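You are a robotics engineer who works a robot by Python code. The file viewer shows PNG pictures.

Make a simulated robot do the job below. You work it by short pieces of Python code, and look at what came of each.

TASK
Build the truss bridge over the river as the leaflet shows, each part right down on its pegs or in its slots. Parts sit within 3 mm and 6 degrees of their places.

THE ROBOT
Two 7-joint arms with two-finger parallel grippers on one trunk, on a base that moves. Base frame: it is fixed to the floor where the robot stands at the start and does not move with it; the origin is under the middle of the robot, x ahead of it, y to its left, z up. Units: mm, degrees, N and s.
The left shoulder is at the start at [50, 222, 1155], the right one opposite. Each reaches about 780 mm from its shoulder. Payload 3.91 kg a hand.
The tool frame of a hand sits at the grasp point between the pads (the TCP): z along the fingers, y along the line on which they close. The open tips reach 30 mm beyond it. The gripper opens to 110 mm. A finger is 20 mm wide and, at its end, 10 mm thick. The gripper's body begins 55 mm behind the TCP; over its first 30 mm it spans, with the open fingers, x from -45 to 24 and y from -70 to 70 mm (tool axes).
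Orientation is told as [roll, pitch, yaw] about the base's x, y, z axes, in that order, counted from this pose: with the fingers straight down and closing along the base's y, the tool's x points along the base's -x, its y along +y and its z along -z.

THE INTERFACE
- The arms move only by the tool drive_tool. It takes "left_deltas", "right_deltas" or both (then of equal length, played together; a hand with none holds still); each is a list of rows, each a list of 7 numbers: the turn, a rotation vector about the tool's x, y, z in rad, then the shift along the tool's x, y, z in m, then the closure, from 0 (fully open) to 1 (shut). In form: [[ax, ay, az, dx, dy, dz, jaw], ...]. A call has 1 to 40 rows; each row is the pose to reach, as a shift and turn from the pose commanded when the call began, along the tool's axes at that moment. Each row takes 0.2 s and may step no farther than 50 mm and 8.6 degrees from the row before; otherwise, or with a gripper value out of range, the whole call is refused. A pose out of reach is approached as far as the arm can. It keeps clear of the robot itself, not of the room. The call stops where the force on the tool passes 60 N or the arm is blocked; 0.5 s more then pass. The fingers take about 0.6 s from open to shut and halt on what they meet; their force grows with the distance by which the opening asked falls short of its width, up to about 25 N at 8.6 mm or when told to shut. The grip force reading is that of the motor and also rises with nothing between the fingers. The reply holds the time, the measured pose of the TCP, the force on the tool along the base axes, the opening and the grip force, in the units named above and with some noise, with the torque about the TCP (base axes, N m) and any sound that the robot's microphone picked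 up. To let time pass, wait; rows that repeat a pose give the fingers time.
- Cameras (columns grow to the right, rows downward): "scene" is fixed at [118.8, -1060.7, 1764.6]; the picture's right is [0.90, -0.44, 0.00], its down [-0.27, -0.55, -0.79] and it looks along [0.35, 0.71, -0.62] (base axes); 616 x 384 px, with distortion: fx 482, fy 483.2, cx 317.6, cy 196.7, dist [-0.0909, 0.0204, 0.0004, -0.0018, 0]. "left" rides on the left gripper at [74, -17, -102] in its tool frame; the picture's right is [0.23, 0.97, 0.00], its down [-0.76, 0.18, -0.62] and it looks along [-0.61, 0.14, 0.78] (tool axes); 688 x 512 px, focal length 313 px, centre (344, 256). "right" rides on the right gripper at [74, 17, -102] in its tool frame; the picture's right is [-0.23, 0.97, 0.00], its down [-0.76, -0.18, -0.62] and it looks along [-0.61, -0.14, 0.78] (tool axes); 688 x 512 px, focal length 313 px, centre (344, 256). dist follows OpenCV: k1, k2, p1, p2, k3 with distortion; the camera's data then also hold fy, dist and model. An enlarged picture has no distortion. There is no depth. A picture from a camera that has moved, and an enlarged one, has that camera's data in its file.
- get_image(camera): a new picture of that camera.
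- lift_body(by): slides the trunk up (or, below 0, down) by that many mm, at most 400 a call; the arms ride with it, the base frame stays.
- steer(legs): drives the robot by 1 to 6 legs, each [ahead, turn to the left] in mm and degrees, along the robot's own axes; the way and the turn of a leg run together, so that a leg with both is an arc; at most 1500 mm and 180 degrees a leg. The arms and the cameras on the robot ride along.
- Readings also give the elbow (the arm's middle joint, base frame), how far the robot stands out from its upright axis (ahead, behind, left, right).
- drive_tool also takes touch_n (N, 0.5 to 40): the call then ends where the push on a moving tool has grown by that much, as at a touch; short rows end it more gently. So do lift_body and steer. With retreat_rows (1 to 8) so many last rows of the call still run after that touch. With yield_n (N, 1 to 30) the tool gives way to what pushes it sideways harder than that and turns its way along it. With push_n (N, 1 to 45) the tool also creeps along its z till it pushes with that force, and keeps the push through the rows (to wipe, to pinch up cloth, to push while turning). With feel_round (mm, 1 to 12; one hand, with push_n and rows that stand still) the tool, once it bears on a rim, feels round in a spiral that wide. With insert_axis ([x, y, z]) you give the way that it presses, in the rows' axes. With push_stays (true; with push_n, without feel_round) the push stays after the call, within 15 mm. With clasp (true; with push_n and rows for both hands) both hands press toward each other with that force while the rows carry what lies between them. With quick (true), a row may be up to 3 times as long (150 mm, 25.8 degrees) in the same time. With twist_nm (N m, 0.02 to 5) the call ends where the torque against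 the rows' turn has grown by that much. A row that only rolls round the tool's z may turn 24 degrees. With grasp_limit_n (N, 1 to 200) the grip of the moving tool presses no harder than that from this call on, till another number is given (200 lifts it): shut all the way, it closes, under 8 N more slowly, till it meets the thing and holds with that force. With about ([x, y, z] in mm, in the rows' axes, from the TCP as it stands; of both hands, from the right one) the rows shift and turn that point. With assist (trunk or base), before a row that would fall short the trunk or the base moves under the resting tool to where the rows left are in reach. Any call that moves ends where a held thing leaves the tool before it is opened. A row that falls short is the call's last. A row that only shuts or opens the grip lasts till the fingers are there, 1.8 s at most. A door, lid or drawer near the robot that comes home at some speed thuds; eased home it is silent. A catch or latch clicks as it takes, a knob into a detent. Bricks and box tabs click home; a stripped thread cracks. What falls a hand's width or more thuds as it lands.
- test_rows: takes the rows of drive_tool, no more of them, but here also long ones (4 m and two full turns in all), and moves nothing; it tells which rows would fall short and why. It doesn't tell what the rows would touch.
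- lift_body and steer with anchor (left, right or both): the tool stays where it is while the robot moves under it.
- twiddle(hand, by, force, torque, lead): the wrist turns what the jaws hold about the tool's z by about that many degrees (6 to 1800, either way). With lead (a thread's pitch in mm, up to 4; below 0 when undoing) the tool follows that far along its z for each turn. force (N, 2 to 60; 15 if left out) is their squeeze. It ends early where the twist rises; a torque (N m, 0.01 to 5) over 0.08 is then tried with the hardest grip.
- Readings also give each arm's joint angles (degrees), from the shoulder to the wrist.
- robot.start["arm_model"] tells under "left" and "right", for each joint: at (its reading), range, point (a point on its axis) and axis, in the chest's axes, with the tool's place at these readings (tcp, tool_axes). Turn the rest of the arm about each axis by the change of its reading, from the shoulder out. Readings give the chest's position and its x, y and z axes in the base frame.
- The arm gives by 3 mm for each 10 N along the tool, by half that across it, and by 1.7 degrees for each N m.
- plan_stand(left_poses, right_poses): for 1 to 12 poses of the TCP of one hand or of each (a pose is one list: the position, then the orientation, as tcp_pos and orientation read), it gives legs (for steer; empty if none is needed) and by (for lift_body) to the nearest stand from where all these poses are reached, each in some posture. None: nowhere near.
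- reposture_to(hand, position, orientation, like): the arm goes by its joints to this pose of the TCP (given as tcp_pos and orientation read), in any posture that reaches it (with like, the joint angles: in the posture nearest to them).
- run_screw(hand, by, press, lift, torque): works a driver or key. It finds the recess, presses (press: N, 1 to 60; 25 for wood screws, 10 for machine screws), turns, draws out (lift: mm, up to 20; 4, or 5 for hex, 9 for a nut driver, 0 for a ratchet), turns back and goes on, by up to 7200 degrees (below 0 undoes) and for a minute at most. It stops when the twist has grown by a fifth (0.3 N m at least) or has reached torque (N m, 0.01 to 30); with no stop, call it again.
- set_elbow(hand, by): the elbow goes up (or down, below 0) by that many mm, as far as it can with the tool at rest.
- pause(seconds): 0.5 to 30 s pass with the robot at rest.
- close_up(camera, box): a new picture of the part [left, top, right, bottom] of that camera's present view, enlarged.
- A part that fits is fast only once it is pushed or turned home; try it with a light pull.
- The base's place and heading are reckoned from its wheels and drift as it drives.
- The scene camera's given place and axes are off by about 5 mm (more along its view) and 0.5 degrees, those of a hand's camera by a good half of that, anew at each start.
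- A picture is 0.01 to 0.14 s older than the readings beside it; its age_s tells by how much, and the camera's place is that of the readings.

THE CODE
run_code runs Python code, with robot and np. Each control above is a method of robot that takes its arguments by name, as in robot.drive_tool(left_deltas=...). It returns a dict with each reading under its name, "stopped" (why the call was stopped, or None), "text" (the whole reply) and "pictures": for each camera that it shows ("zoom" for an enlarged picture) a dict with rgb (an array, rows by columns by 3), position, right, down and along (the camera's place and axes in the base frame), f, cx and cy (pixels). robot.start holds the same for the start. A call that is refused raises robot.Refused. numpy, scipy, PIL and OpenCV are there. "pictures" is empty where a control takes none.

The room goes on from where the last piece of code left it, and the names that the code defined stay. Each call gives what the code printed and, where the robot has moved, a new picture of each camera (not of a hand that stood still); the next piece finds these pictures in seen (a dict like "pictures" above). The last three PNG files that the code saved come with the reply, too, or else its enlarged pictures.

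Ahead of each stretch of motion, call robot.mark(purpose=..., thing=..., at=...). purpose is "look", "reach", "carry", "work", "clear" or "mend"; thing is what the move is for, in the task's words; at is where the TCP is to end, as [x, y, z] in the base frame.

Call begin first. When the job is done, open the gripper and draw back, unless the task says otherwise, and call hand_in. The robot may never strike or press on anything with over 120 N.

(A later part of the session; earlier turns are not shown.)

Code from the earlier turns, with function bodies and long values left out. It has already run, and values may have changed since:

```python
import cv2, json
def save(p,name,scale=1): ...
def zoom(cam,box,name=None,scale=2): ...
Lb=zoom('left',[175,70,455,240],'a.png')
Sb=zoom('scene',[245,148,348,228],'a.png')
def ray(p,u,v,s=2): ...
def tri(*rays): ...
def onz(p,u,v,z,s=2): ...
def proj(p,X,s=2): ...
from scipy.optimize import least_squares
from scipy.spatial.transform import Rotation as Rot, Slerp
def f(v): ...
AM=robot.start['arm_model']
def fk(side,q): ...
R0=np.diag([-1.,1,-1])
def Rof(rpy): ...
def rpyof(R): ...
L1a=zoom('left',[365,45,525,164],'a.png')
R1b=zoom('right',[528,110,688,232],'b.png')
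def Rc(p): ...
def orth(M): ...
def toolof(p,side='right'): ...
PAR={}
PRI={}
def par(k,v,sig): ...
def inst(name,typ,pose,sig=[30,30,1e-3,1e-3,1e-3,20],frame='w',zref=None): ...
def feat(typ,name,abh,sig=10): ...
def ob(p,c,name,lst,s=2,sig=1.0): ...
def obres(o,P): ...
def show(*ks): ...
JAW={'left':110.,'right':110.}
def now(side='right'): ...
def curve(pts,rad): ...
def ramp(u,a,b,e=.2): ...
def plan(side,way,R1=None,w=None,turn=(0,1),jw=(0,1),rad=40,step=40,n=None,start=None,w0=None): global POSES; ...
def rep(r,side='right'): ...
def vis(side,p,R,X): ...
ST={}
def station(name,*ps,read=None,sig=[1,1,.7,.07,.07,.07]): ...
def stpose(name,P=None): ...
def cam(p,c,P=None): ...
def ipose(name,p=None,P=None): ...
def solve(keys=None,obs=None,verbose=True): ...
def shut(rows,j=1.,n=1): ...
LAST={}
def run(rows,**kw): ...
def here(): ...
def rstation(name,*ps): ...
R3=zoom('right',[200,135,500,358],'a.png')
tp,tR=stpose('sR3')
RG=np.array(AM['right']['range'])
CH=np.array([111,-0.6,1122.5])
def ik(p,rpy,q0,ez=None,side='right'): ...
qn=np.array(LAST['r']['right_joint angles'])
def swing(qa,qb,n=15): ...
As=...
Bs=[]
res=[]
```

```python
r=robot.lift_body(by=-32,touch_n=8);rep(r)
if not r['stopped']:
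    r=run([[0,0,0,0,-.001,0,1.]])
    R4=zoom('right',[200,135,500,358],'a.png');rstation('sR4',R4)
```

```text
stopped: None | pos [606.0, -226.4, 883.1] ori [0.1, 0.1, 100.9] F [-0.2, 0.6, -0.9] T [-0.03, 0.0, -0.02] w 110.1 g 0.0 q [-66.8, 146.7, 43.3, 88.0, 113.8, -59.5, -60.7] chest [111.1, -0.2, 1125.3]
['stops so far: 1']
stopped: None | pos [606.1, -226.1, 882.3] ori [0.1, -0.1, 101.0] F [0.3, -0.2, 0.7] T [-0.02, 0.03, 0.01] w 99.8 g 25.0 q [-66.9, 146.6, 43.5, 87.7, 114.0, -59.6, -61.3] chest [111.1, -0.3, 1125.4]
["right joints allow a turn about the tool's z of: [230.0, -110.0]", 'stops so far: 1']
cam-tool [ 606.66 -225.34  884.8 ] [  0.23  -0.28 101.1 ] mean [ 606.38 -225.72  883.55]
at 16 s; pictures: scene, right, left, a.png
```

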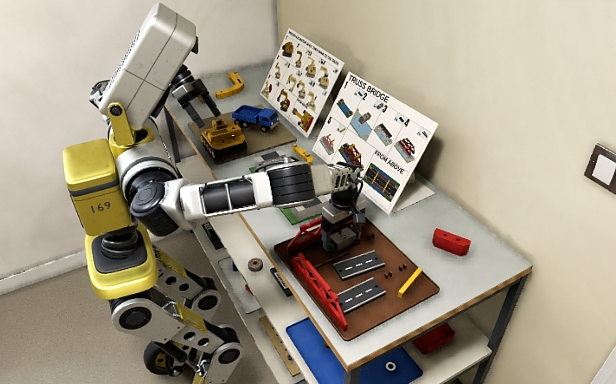

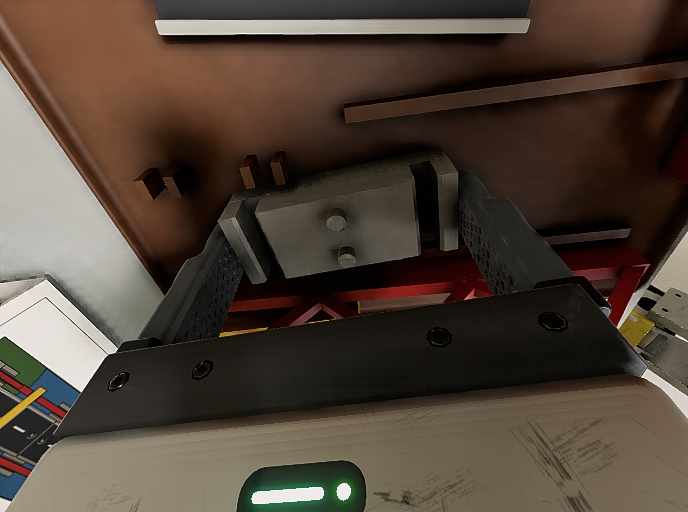

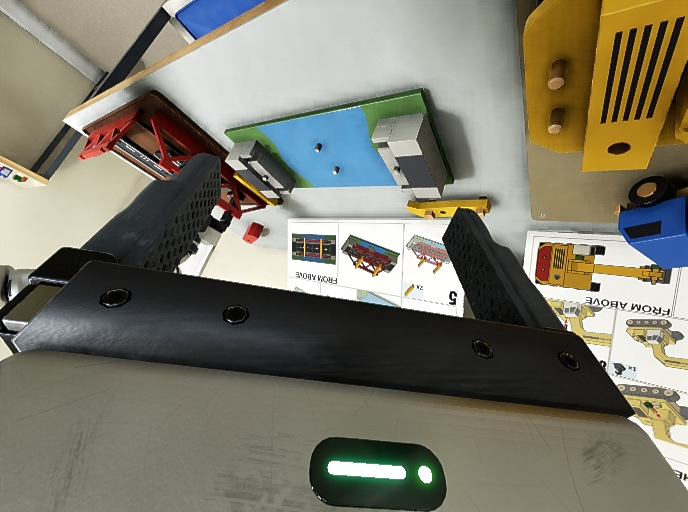

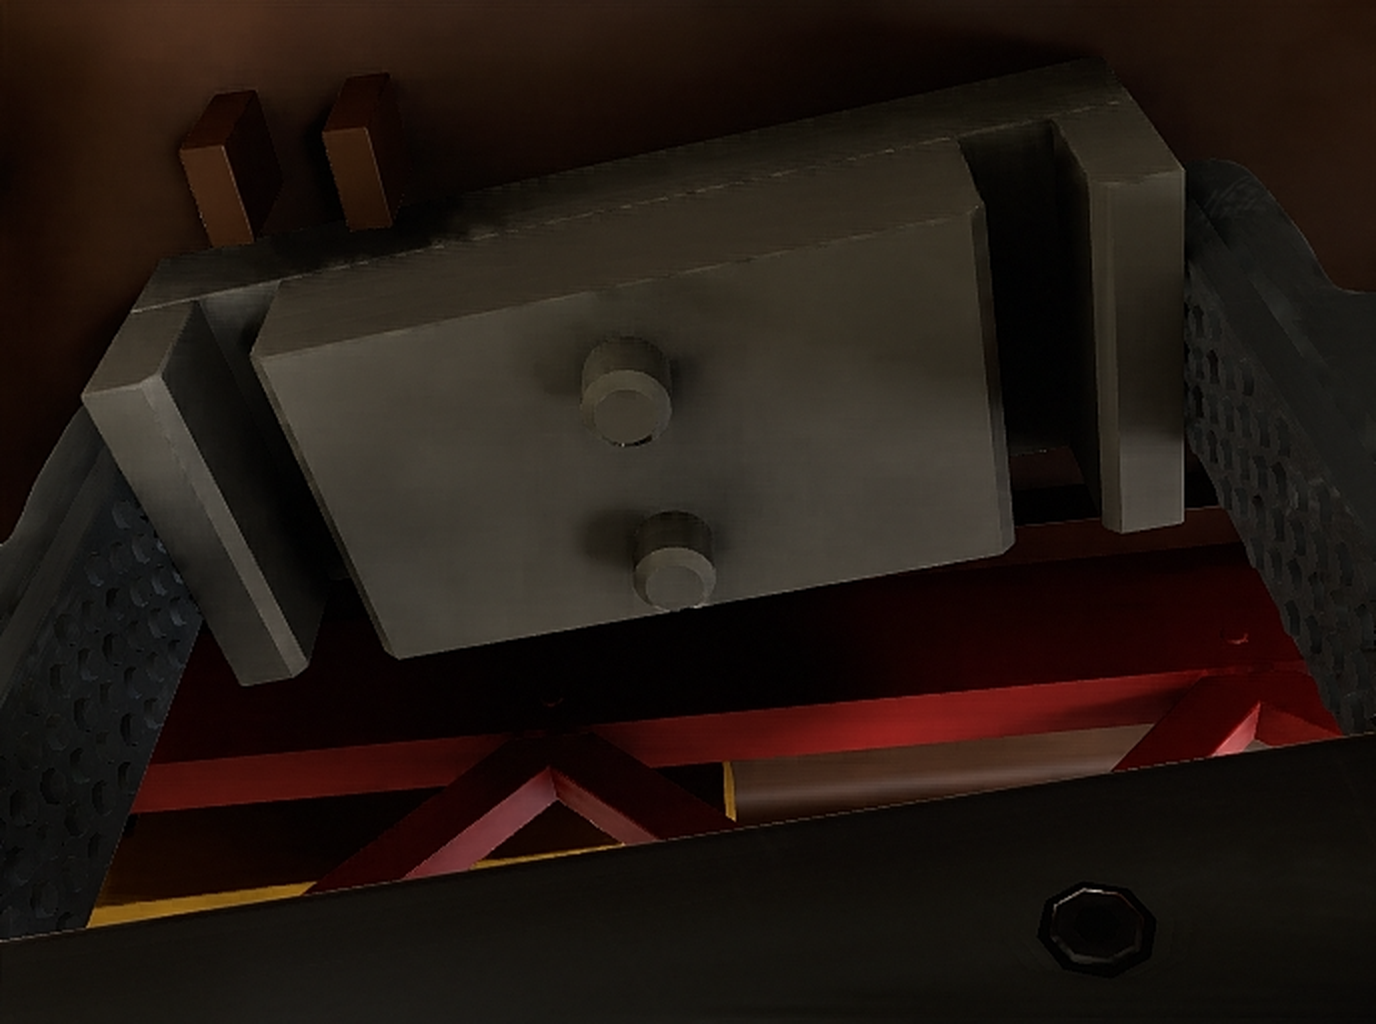

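```python
def ok(rows):
    t=robot.test_rows(right_deltas=rows)['text']
    if not t.startswith('every row'): print(t);return False
    return True
robot.mark(purpose='carry',thing='pier',at=[574.4,63.9,889])
rows=plan('right',[[606.4,-226,1000],[425,-290,1035]],[0,0,98],rad=[(55,70)],start=here())
if ok(rows):
    r=run(rows);CH=np.array([111.6,-.3,1123.5]);qa=np.array(r['right_joint angles']);res=[]
    for B,qb in Bs:
        s=swing(qa,qb,11)
        if s['dip']<42 and s['low']>950: res.append((s['L']+np.linalg.norm(B-[574,64,950]),B,qb,s))
    res.sort(key=lambda r:r[0])
    for r_ in res[:10]: print(round(r_[0]),r_[1],r_[2].round(),{k:round(v) for k,v in r_[3].items()})
```

```text
stopped: None | pos [426.1, -290.4, 1035.1] ori [-0.3, 0.1, 98.3] F [-0.1, 0.4, -1.1] T [-0.01, 0.0, -0.01] w 99.8 g 24.8 q [-21.9, 111.6, 36.5, 128.8, 113.2, -87.2, -49.4] chest [111.1, -0.3, 1125.3]
["right joints allow a turn about the tool's z of: [240.0, -120.0]", 'stops so far: 1']
cam-tool [ 423.95 -289.32 1034.56] [-0.32  0.19 98.42] mean [ 425.03 -289.86 1034.83]
502 [ 480 -220 1030] [  95.   57.  -76.  119.  101. -105.  -29.] {'L': 193, 'dip': 27, 'low': 960, 'tilt': 17, 'el': 1086}
515 [ 480 -220 1060] [  94.   54.  -68.  116.  104. -111.  -28.] {'L': 197, 'dip': 14, 'low': 974, 'tilt': 17, 'el': 1083}
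520 [ 500 -150 1060] [  93.   40.  -68.  110.  101. -111.  -20.] {'L': 268, 'dip': 25, 'low': 961, 'tilt': 23, 'el': 1057}
at 18 s; pictures: scene, right
```

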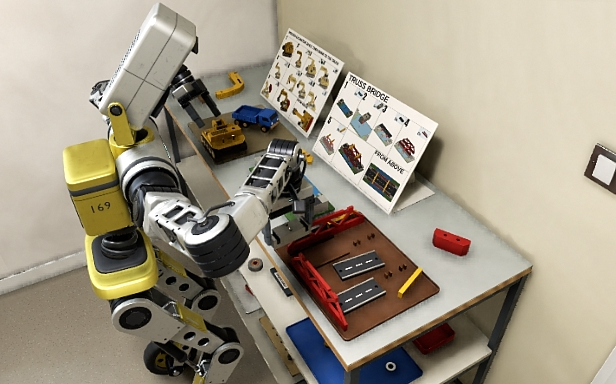

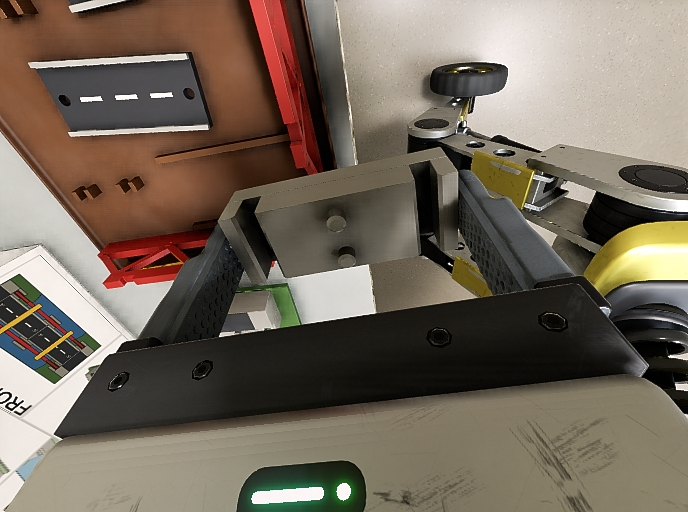

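```python
R5=zoom('right',[10,20,330,258]);rstation('sR5',R5)
r=robot.reposture_to(hand='right',position=[480,-220,1040],orientation=[0,0,93.4],like=[97,56,-76,118,103,-105,-29]);rep(r)
def upd(r):
    p,R=now();LAST.update(r=r,p=(p+np.array(r['right_tcp_pos']))/2,R=orth(R+Rof(r['right_orientation'])));print(p,rpyof(R))
upd(r)
rows=plan('right',[[574.4,63.9,1000],[574.4,63.9,960]],[0,0,93.4],rad=[(90,35)],start=here())
if not r['stopped'] and ok(rows):
    r=run(rows)
    R6=zoom('right',[190,90,490,313],'a.png');rstation('sR6',R6)
    L6=zoom('left',[225,95,465,274],'b.png');station('sL3',L6,read=r['left_tcp_pos']);L6['rst']='sR6'
    save(R5,'c.png',2)
```

```text
Traceback (most recent call last):
  File "code25", line 3, in <module>
    r=robot.reposture_to(hand='right',position=[480,-220,1040],orientation=[0,0,93.4],like=[97,56,-76,118,103,-105,-29]);rep(r)
Refused: it found no way there; nothing moved
at 18 s; pictures: scene, 080_zoom.png
```

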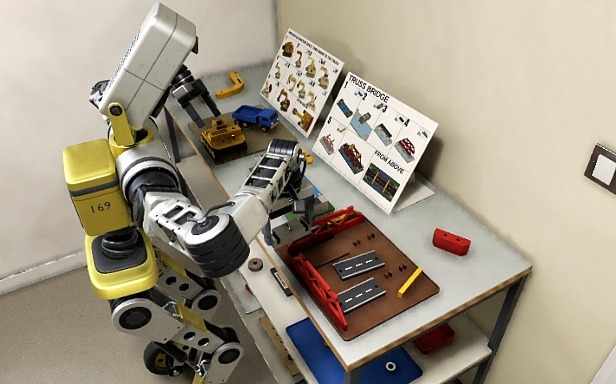

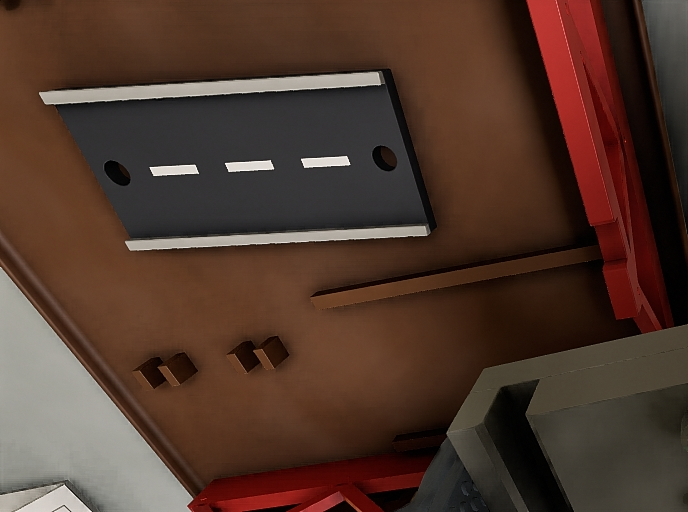

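```python
def upd(r):
    p,R=now();LAST.update(r=r,p=(p+np.array(r['right_tcp_pos']))/2,R=orth(R+Rof(r['right_orientation'])));print(p,rpyof(R))
for via in ([],[[400,-200,1035]],[[370,-250,1035]],[[380,-100,1000]],[[400,-250,1100]]):
    rows=plan('right',via+[[574.4,63.9,1000],[574.4,63.9,960]],[0,0,93.4],rad=50,start=here());print(via,ok(rows))
qa=np.array(LAST['r']['right_joint angles']);CH=np.array([111.6,-.3,1125.3])
for B in ([425,-290,1035],[430,-240,1035],[450,-200,1035],[480,-220,1040]):
    for q1 in (30,50,70,90):
        def f(q):
            a,b,pts=fk('right',q);return np.r_[a+CH-B,Rot.from_matrix(b@Rof([0,0,93.4]).T).as_rotvec()*300,(q[0]-q1)*.1]
        qb=least_squares(f,[q1,60,-q1+20,120,90,-100,-40.]).x;print(B,qb.round(),{k:round(v) for k,v in swing(qa,qb).items()})
```

```text
right hand would fall short: row 7, 8, 9, 10, 11, 12, 13 (row 7: joint 1, 2 at its end (1 is at the shoulder); short by 18.0 mm and 0.0 degrees; another posture of the arm reaches the last pose; with assist the robot looks for a place from which the rows are in reach)
[] False
right hand would fall short: row 8, 9, 10, 11, 12, 13, 14 (row 8: joint 1, 2 at its end (1 is at the shoulder); short by 36.0 mm and 1.0 degrees; another posture of the arm reaches the last pose; with assist the robot looks for a place from which the rows are in reach)
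[[400, -200, 1035]] False
right hand would fall short: row 8, 9, 10, 11, 12, 13, 14 (row 8: joint 1, 2 at its end (1 is at the shoulder); short by 25.0 mm and 0.0 degrees; another posture of the arm reaches the last pose; with assist the robot looks for a place from which the rows are in reach)
[[370, -250, 1035]] False
right hand would fall short: row 8, 9, 10, 11, 12, 13, 14, 15 (row 8: joint 1, 2 at its end (1 is at the shoulder); short by 33.0 mm and 0.0 degrees; another posture of the arm reaches the last pose; with assist the robot looks for a place from which the rows are in reach)
[[380, -100, 1000]] False
right hand would fall short: row 8, 9, 10, 11, 12, 13, 14, 15 (row 8: joint 1, 2 at its end (1 is at the shoulder); short by 5.0 mm and 0.0 degrees; another posture of the arm reaches the last pose; with assist the robot looks for a place from which the rows are in reach)
[[400, -250, 1100]] False
[425, -290, 1035] [  45.   31.    0.  129.   84. -159.  -32.] {'L': 178, 'dip': 26, 'low': 966, 'tilt': 6, 'el': 955}
[425, -290, 1035] [  50.   56.  -17.  129.   96. -132.  -32.] {'L': 134, 'dip': 16, 'low': 978, 'tilt': 6, 'el': 1030}
[425, -290, 1035] [  70.   71.  -44.  129.  102. -115.  -36.] {'L': 118, 'dip': 12, 'low': 982, 'tilt': 6, 'el': 1097}
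[425, -290, 1035] [  90.   75.  -67.  129.  105. -108.  -37.] {'L': 118, 'dip': 13, 'low': 981, 'tilt': 8, 'el': 1118}
[430, -240, 1035] [  47.    8.    0.  129.   59. -174.  -40.] {'L': 267, 'dip': 52, 'low': 942, 'tilt': 4, 'el': 919}
[430, -240, 1035] [  50.   31.  -13.  129.   90. -151.  -19.] {'L': 201, 'dip': 36, 'low': 953, 'tilt': 10, 'el': 968}
[430, -240, 1035] [  70.   58.  -43.  129.  101. -119.  -23.] {'L': 156, 'dip': 22, 'low': 970, 'tilt': 10, 'el': 1067}
[430, -240, 1035] [  90.   65.  -67.  129.  105. -108.  -26.] {'L': 147, 'dip': 19, 'low': 972, 'tilt': 13, 'el': 1100}
[450, -200, 1035] [  48.   -9.    0.  125.  -41. -171. -128.] {'L': 474, 'dip': 63, 'low': 922, 'tilt': 27, 'el': 898}
[450, -200, 1035] [  50.   12.  -12.  125.   71. -162.  -25.] {'L': 285, 'dip': 60, 'low': 929, 'tilt': 10, 'el': 932}
[450, -200, 1035] [  70.   46.  -44.  125.   97. -123.  -18.] {'L': 207, 'dip': 32, 'low': 956, 'tilt': 14, 'el': 1039}
[450, -200, 1035] [  90.   55.  -68.  125.  103. -108.  -21.] {'L': 187, 'dip': 26, 'low': 964, 'tilt': 17, 'el': 1081}
[480, -220, 1040] [  51.   -1.    0.  118.   -3. -169.  -95.] {'L': 418, 'dip': 62, 'low': 924, 'tilt': 17, 'el': 914}
[480, -220, 1040] [  51.   -1.    0.  118.   -3. -169.  -95.] {'L': 418, 'dip': 62, 'low': 924, 'tilt': 17, 'el': 914}
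[480, -220, 1040] [  70.   47.  -43.  118.   93. -125.  -27.] {'L': 216, 'dip': 31, 'low': 960, 'tilt': 13, 'el': 1041}
[480, -220, 1040] [  90.   55.  -68.  118.  101. -109.  -29.] {'L': 196, 'dip': 26, 'low': 965, 'tilt': 16, 'el': 1082}
at 18 s; pictures: scene
```

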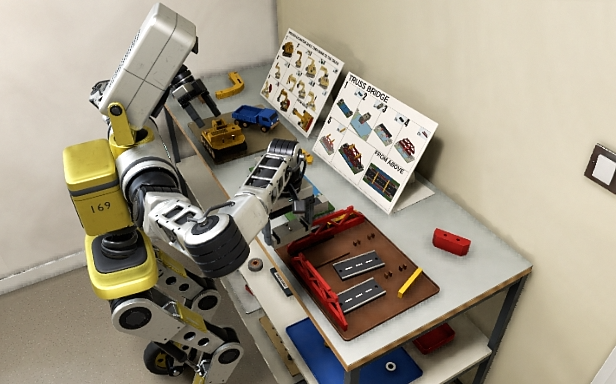

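```python
done=False
for B,q1,yw in [([450,-220,1035],110,93.4),([430,-240,1035],115,93.4),([430,-240,1035],90,93.4),([420,-270,1015],115,93.4),([425,-290,1035],110,93.4),([425,-290,1010],80,93.4),([400,-300,1000],70,93.4),([400,-320,1000],50,93.4)]:
    def f(q):
        a,b,pts=fk('right',q);return np.r_[a+CH-B,Rot.from_matrix(b@Rof([0,0,yw]).T).as_rotvec()*300,(q[0]-q1)*.1]
    qb=least_squares(f,[q1,60,-q1+20,120,90,-100,-40.]).x;s=swing(qa,qb);print(B,qb.round(),{k:round(v) for k,v in s.items()})
    if s['low']<948: continue
    try:
        r=robot.reposture_to(hand='right',position=B,orientation=[0,0,yw],like=[float(x) for x in qb]);rep(r);upd(r);done=True;break
    except robot.Refused as e: print(e)
if done:
    rows=plan('right',[[574.4,63.9,1000],[574.4,63.9,960]],[0,0,93.4],rad=[(90,35)],start=here());print(ok(rows))
```

```text
[450, -220, 1035] [110.  61. -91. 125. 108. -98. -28.] {'L': 167, 'dip': 23, 'low': 968, 'tilt': 19, 'el': 1105}
it found no way there; nothing moved
[430, -240, 1035] [115.  66. -95. 129. 109. -97. -30.] {'L': 146, 'dip': 20, 'low': 972, 'tilt': 17, 'el': 1116}
it found no way there; nothing moved
[430, -240, 1035] [  90.   65.  -67.  129.  105. -108.  -26.] {'L': 147, 'dip': 19, 'low': 972, 'tilt': 13, 'el': 1100}
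it found no way there; nothing moved
[420, -270, 1015] [115.  74. -99. 132. 105. -97. -35.] {'L': 130, 'dip': 10, 'low': 964, 'tilt': 12, 'el': 1124}
it found no way there; nothing moved
[425, -290, 1035] [ 110.   76.  -89.  129.  107. -103.  -39.] {'L': 122, 'dip': 16, 'low': 978, 'tilt': 11, 'el': 1126}
it found no way there; nothing moved
[425, -290, 1010] [  80.   76.  -62.  130.  100. -106.  -38.] {'L': 122, 'dip': 5, 'low': 965, 'tilt': 7, 'el': 1112}
it found no way there; nothing moved
[400, -300, 1000] [  70.   82.  -53.  136.  101. -104.  -39.] {'L': 109, 'dip': 0, 'low': 961, 'tilt': 4, 'el': 1116}
it found no way there; nothing moved
[400, -320, 1000] [  50.   84.  -33.  134.  100. -105.  -44.] {'L': 96, 'dip': 0, 'low': 962, 'tilt': 1, 'el': 1111}
stopped: None | pos [401.0, -320.9, 999.4] ori [0.3, 0.0, 93.0] F [0.5, -0.3, -0.7] T [-0.01, 0.0, -0.01] w 99.8 g 25.2 q [47.8, 82.9, -29.7, 133.6, 99.5, -106.7, -43.6] chest [110.6, -0.7, 1123.1]
['stops so far: 1']
[ 399.27 -319.3  1000.55] [ 0.17  0.07 93.17]
True
at 21 s; pictures: scene, right
```

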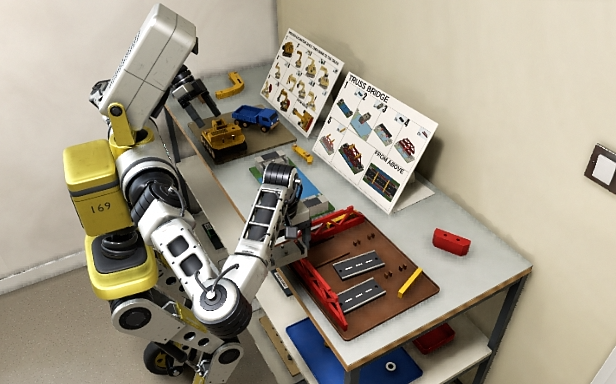

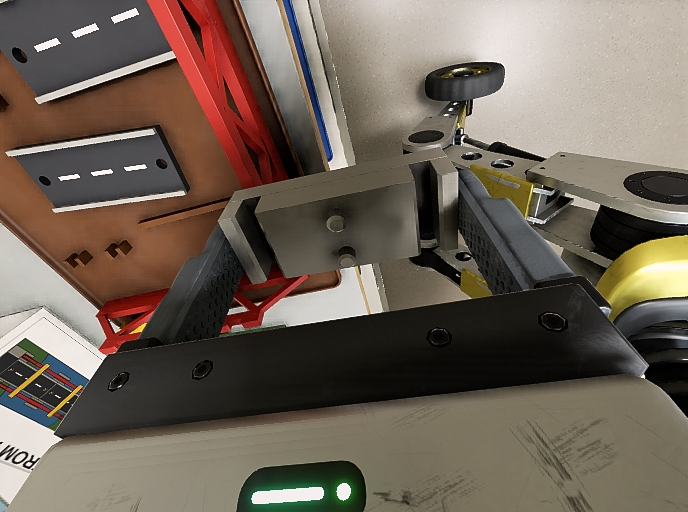

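```python
R5b=zoom('right',[0,0,300,223]);rstation('sR5b',R5b)
rows=plan('right',[[574.4,63.9,1000],[574.4,63.9,962]],[0,0,93.4],rad=[(90,35)],start=here())
r=run(rows);print(r['right_elbow'])
R6=zoom('right',[200,100,480,308],'a.png');rstation('sR6',R6)
L6=zoom('left',[220,100,460,279],'b.png');station('sL3',L6,read=r['left_tcp_pos']);L6['rst']='sR6'
S6=zoom('scene',[240,135,365,228],'c.png');S6['rst']='sR6'
```

```text
stopped: None | pos [572.9, 64.9, 962.5] ori [-0.5, -0.2, 93.5] F [-0.2, 0.0, -0.8] T [0.05, 0.01, 0.03] w 99.8 g 25.2 q [90.6, -0.2, -84.8, 70.8, 88.5, -94.7, -22.5] chest [110.7, -0.6, 1123.3]
["right joints allow a turn about the tool's z of: [190.0, -140.0]", 'stops so far: 1']
cam-tool [571.18  65.11 963.58] [-0.51 -0.17 93.6 ] mean [572.04  65.   963.04]
[458.2, -200.6, 1128.3]
at 24 s; pictures: scene, right, a.png, b.png, c.png
```

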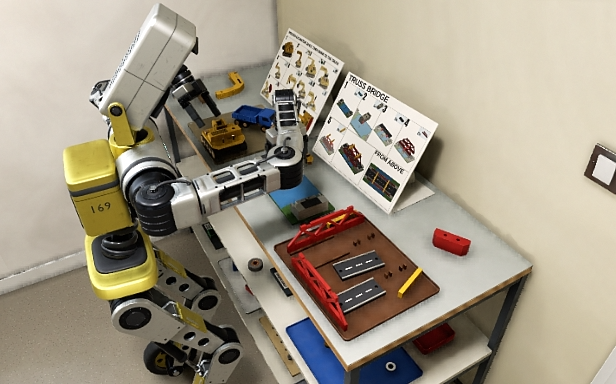

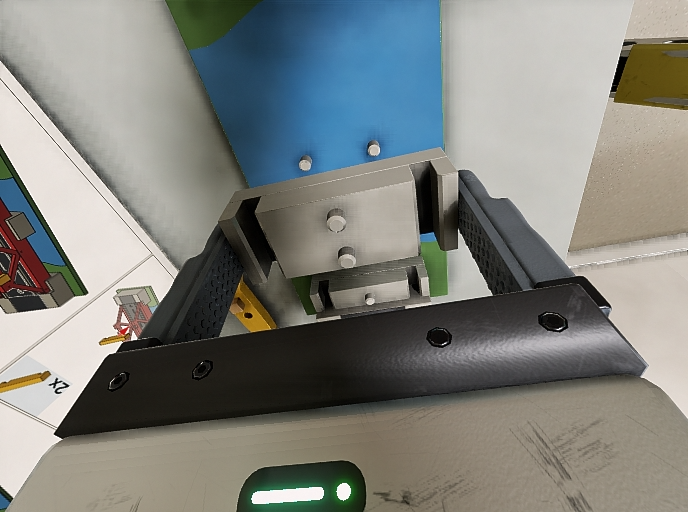

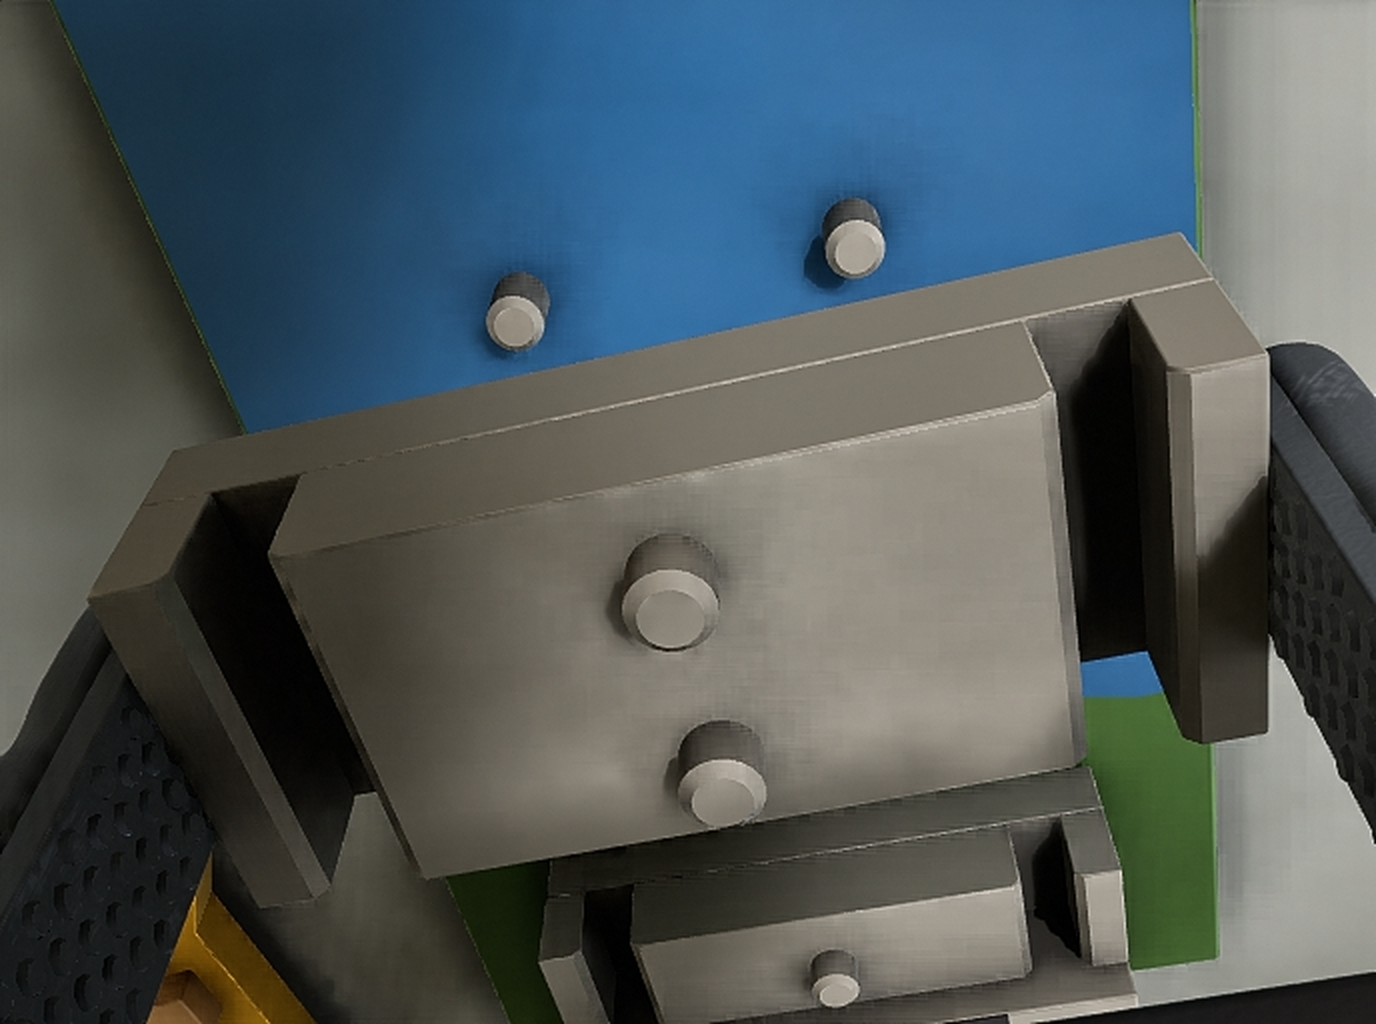

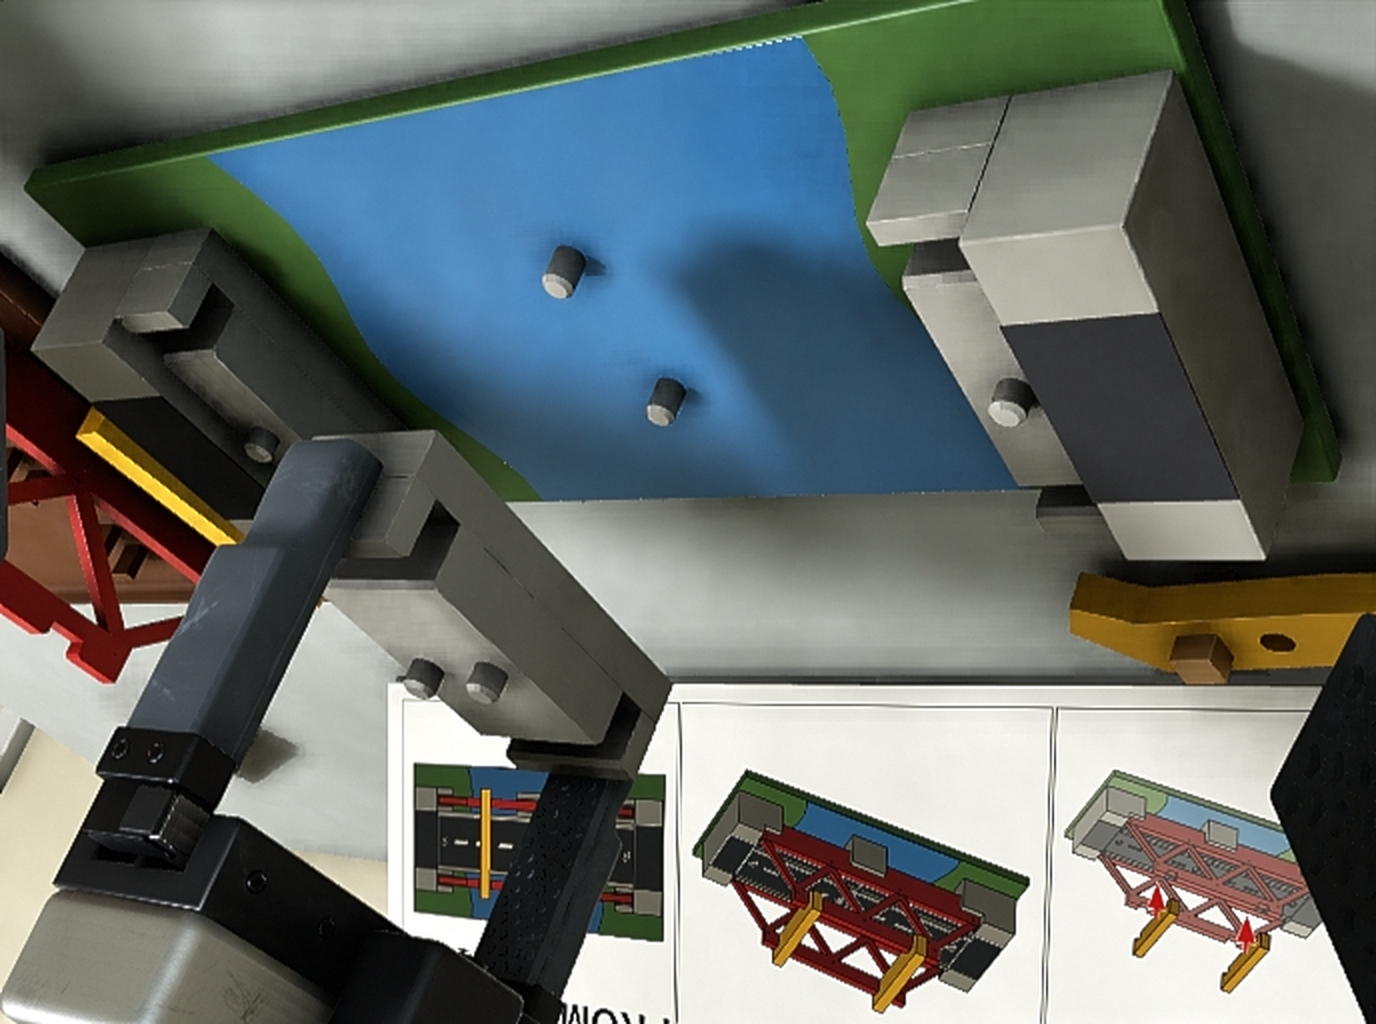

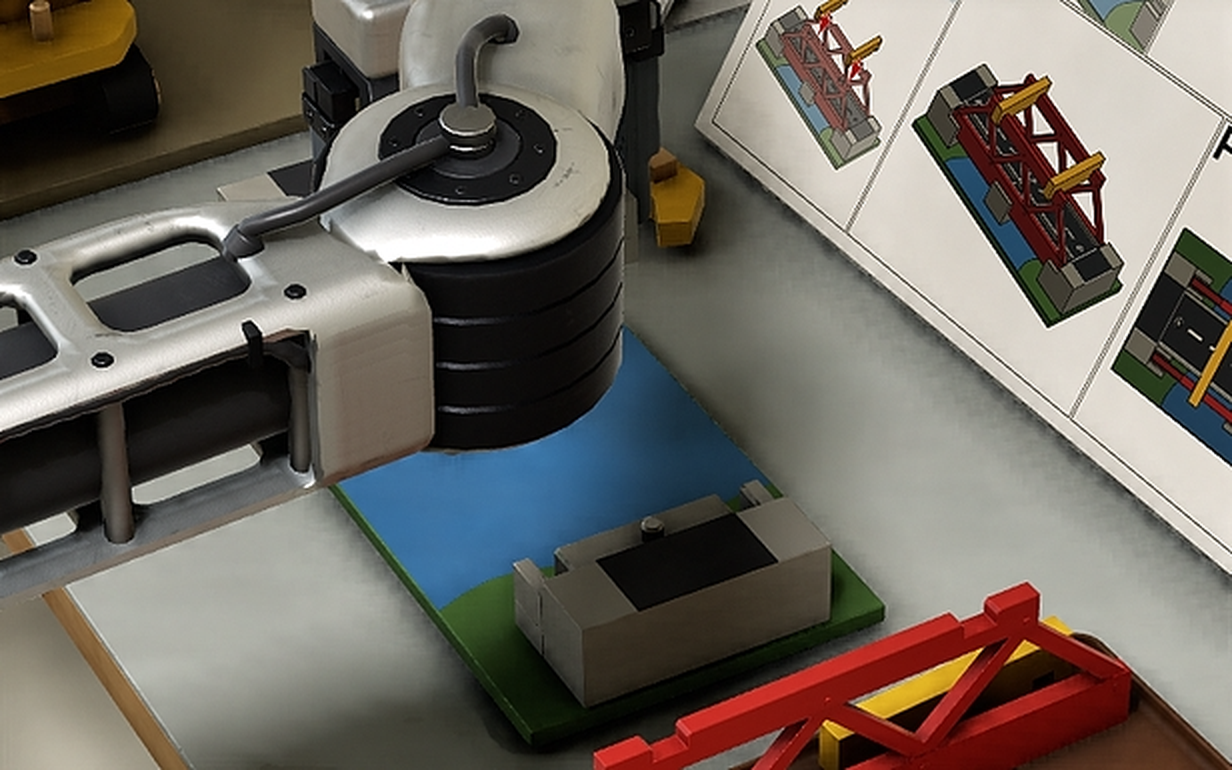

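```python
inst('hpier','P',[0,0,-38,0,0,-90],[5,5,5,2,2,2],frame='t')
ob(R6,'R','hpier',[('peg',0,-1,670,619),('peg',0,1,723,803),('top',1,-1,88,599),('top',-1,-1,1269,352),('top',-1,1,1268,733),('top',1,1,259,909),('bot',1,-1,175,450),('bot',-1,-1,1181,232)])
ob(R6,'R','base',[('rpeg',1,0,515,327),('rpeg',-1,0,855,253),('apeg',0,1,836,994),('wall',1,1,538,961),('wall',-1,1,1122,871)])
ob(L6,'L','base',[('rpeg',-1,0,556,288),('rpeg',1,0,660,417),('apeg',0,-1,256,455),('apeg',0,1,1005,416),('ro',-1,-1,88,401),('ri',-1,-1,162,396),('ri',-1,1,1001,326),('ro',-1,1,1160,313),('ri',1,1,1094,503),('ro',1,1,1241,500),('ao',-1,1,1125,226),('ao',1,1,1266,560),('wall',-1,1,866,221),('aob',-1,1,1172,70)])
ob(L6,'L','hpier',[('bot',-1,1,436,430),('bot',1,1,672,681),('top',-1,1,385,538),('top',1,1,634,780),('peg',0,1,481,694),('peg',0,-1,416,691)])
ob(R5,'R','d1',[('hole',1,0,117,173),('hole',-1,0,385,158.5),('dash',1,0,174.5,170),('dash',0,0,249.5,166),('dash',-1,0,325.5,161.5)],s=1)
PRI['P.top']=(np.array([49.8,19,27]),np.array([.25,10,10]))
solve();show('R','L','base','hpier','P.top','sR6','sR5','ztray')
def rel(name,st):
    t,R=ipose(name,{'st':st});tb,Rb=ipose('base');return Rb.T@(t-tb),Rot.from_matrix(Rb.T@R).as_euler('xyz',degrees=True)
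print(rel('hpier','sR6'))
def target(name,loc,yaw=0):
    tb,Rb=ipose('base');v=PAR[name];Rl=Rot.from_euler('xyz',v[3:],degrees=True).as_matrix()
    H=Rb@Rot.from_euler('z',yaw,degrees=True).as_matrix()@Rl.T;return tb+Rb@np.array(loc,float)-H@v[:3],H@R0
p,R=target('hpier',[0,0,0]);print(p,rpyof(R),stpose('sR6')[0])
```

```text
res 6 R0 pier ('peg', 0, -1) [0.35 2.82]
res 6 R0 pier ('peg', 0, 1) [0.5  3.04]
rms 0.51 cost 62.6
R [ 0.52 -2.23  0.16  0.06  0.26 -0.16] +- [0.29 0.46 0.63 0.08 0.09 0.07]
L [ 0.52  1.57  1.39 -0.15  0.14  0.41] +- [0.98 0.99 0.99 0.09 0.09 0.07]
base [575.21  65.8  850.29   0.     0.     3.34] +- [0.48 0.57 0.79 0.   0.   0.08]
hpier [  0.41  -0.04 -39.37   0.03  -0.14 -90.15] +- [0.29 0.15 0.72 0.3  0.17 0.14]
P.top [49.63 18.78 27.49] +- [0.11 0.07 0.2 ]
sR6 [-0.36 -0.8  -0.17  0.   -0.01 -0.01] +- [0.47 0.51 0.36 0.06 0.06 0.06]
sR5 [ 0.3  -0.1   0.05 -0.   -0.01  0.  ] +- [0.51 0.48 0.46 0.06 0.06 0.06]
ztray [844.21] +- [0.77]
(array([-3.23, -0.85, 73.22]), array([ 0.22, -0.65,  0.05]))
[575.29  65.41 889.66] [ 0.14  0.03 93.49] [571.68  64.2  962.87]
at 24 s; pictures: none, as the robot has not moved
```

```python
p,R=target('hpier',[0,0,13])
rows=plan('right',[p+[0,0,25],p],R,rad=15,step=22,start=stpose('sR6'))
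r=run(rows)
R7=zoom('right',[200,130,480,338],'a.png');rstation('sR7',R7)
L7=zoom('left',[220,100,460,279],'b.png');station('sL4',L7,read=r['left_tcp_pos']);L7['rst']='sR7'
print(L7['position'],L6['position'])
```

```text
stopped: None | pos [575.8, 65.2, 902.3] ori [0.5, 0.1, 93.5] F [0.5, 0.2, -0.6] T [0.03, -0.04, -0.01] w 99.8 g 24.8 q [84.4, -1.1, -88.0, 68.2, 84.4, -90.2, -24.3] chest [110.8, -0.6, 1123.3]
["right joints allow a turn about the tool's z of: [200.0, -140.0]", 'stops so far: 1']
cam-tool [575.75  66.28 901.61] [ 0.48  0.12 93.6 ] mean [575.77  65.74 901.95]
[ 290.3  338.1 1099.7] [ 290.2  338.1 1099.6]
at 26 s; pictures: scene, right, a.png, b.png
```

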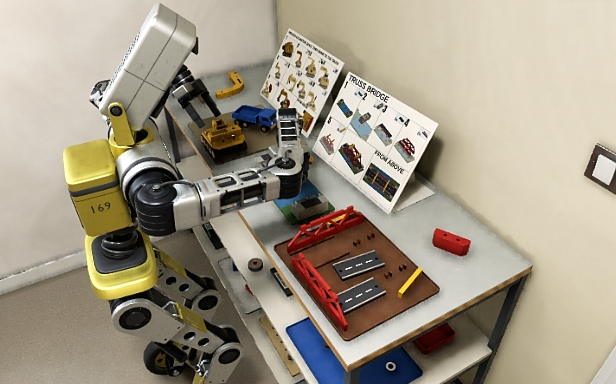

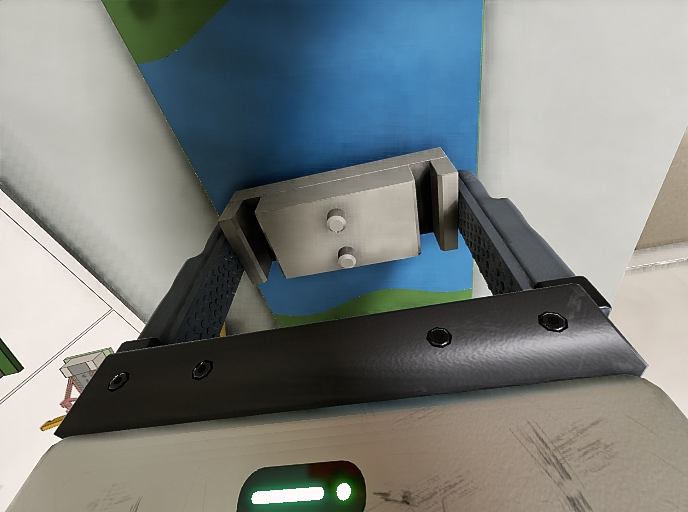

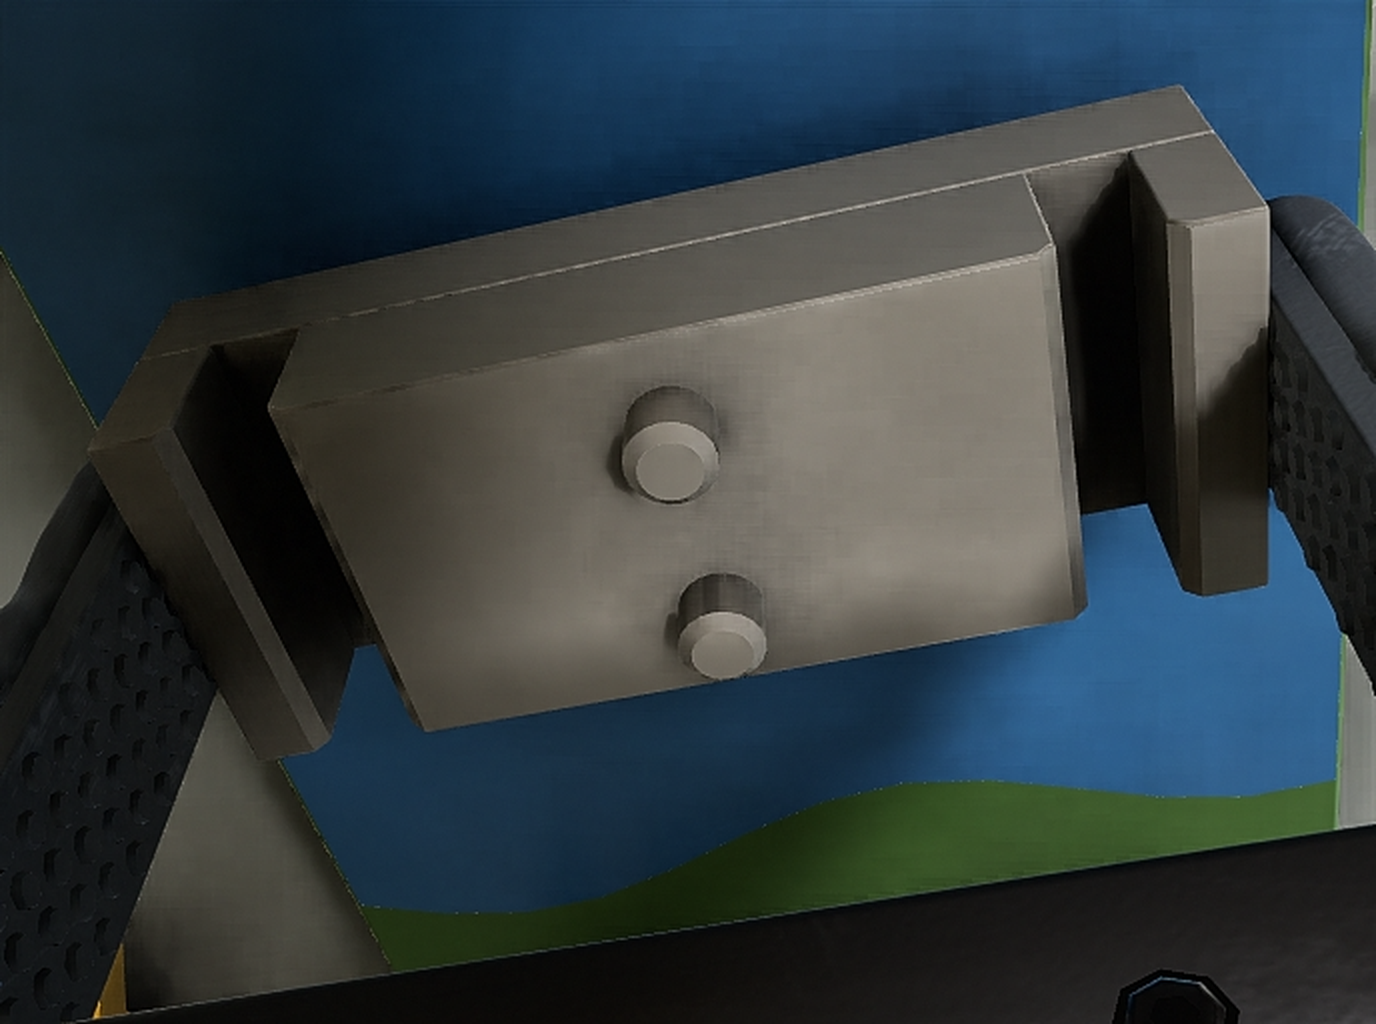

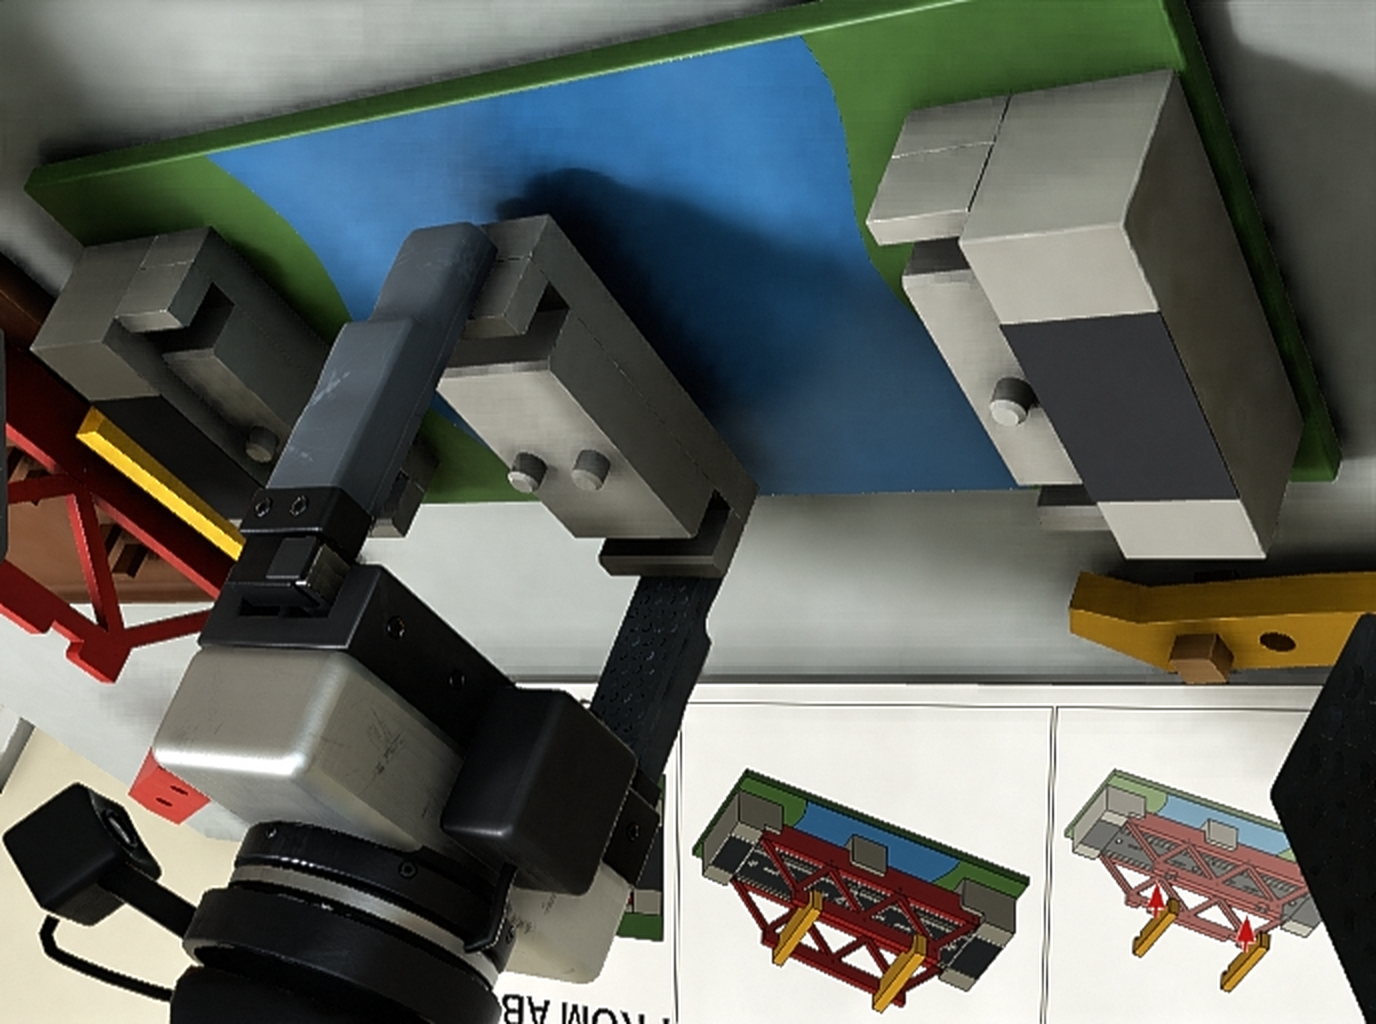

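```python
for k,v in dict(kNR=[-72,-85,0],kNL=[-72,90,0],kFR=[72,-80,0],kFL=[72,85,0]).items(): feat('B',k,v,[10,15,.5])
ob(Lb,'L0','base',[('kNR',1,1,406,271),('kNL',1,1,1068,390),('kFR',1,1,426,757),('kFL',1,1,933,830)])
ob(L6,'L','base',[('kNR',1,1,208,157),('kNL',1,1,805,37),('kFR',1,1,542,499)])
ob(Sb,'S','base',[('kNR',1,1,471,583),('kFL',1,1,624,189)]);ob(R1b,'R','base',[('kFR',1,1,770,859)]);ob(L1a,'L','base',[('kFL',1,1,182,930)])
ob(R7,'R','base',[('kNL',1,1,1335,780),('kFL',1,1,360,905)])
def gray(p): return cv2.cvtColor(p['rgb'],cv2.COLOR_RGB2GRAY).astype(np.float32)
def lfix(p,rst):
    # the left camera stands still: take out its tiny drift against the reference picture
    q=zoom('left',[220,100,460,279]);a=gray(L6)[20:170,480:640];b=gray(q)[20:170,480:640]
    (dx,dy),c=cv2.phaseCorrelate(a.copy(),b.copy(),cv2.createHanningWindow((160,150),cv2.CV_32F));print('left drift px',round(dx,2),round(dy,2),round(c,2))
    k=p['f']/q['f'];p['cx']+=dx*k;p['cy']+=dy*k;p['st']='sL3';p['rst']=rst
lfix(L7,'sR7');PAR.pop('sL4');ST.pop('sL4')
ob(L7,'L','hpier',[('bot',-1,1,547,213),('bot',1,1,757,487),('top',-1,1,501,319),('top',1,1,720,578),('peg',0,1,586,481),('peg',0,-1,522,482)])
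solve();show('sR7','base','hpier');print(rel('hpier','sR7'))
```

```text
left drift px 0.11 -0.11 0.91
res 6 R0 pier ('peg', 0, -1) [0.35 2.75]
res 6 R0 pier ('peg', 0, 1) [0.49 2.97]
rms 0.54 cost 76.7
sR7 [-0.32 -0.44  0.53  0.02 -0.01 -0.02] +- [0.43 0.45 0.33 0.06 0.06 0.06]
base [575.42  66.04 849.93   0.     0.     3.34] +- [0.41 0.5  0.76 0.   0.   0.08]
hpier [  0.37  -0.01 -39.25   0.09  -0.17 -90.18] +- [0.29 0.15 0.71 0.28 0.15 0.13]
(array([-0.33, -0.44, 13.31]), array([-0.  ,  0.32,  0.01]))
at 26 s; pictures: 112_zoom.png
```

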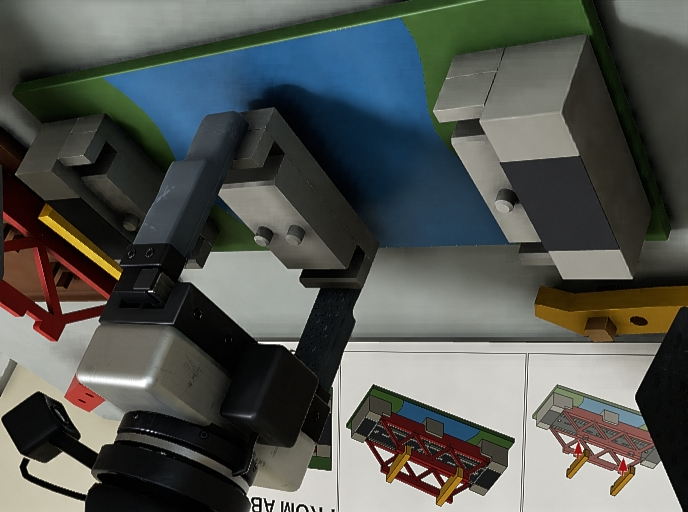

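```python
p,R=target('hpier',[0,0,0])
rows=plan('right',[p+[0,0,11],p+[0,0,-3]],R,turn=(0,.3),rad=1,step=2.5,start=stpose('sR7'))
r=run(rows,touch_n=12);print(p)
L8=zoom('left',[220,100,460,279],'b.png');rstation('sR8');lfix(L8,'sR8')
```

```text
stopped: None | pos [575.4, 66.1, 889.4] ori [0.2, 0.2, 93.6] F [0.5, -0.7, 3.7] T [0.06, 0.1, 0.05] w 99.8 g 24.8 q [83.0, -1.4, -88.7, 67.7, 83.1, -89.0, -24.4] chest [110.4, -0.8, 1123.4]
["right joints allow a turn about the tool's z of: [200.0, -140.0]", 'stops so far: 1']
cam-tool [575.41  66.22 890.14] [ 0.2   0.23 93.65] mean [575.41  66.16 889.77]
[575.54  65.74 889.18]
left drift px 0.72 -0.41 0.84
at 28 s; pictures: scene, right, b.png
```

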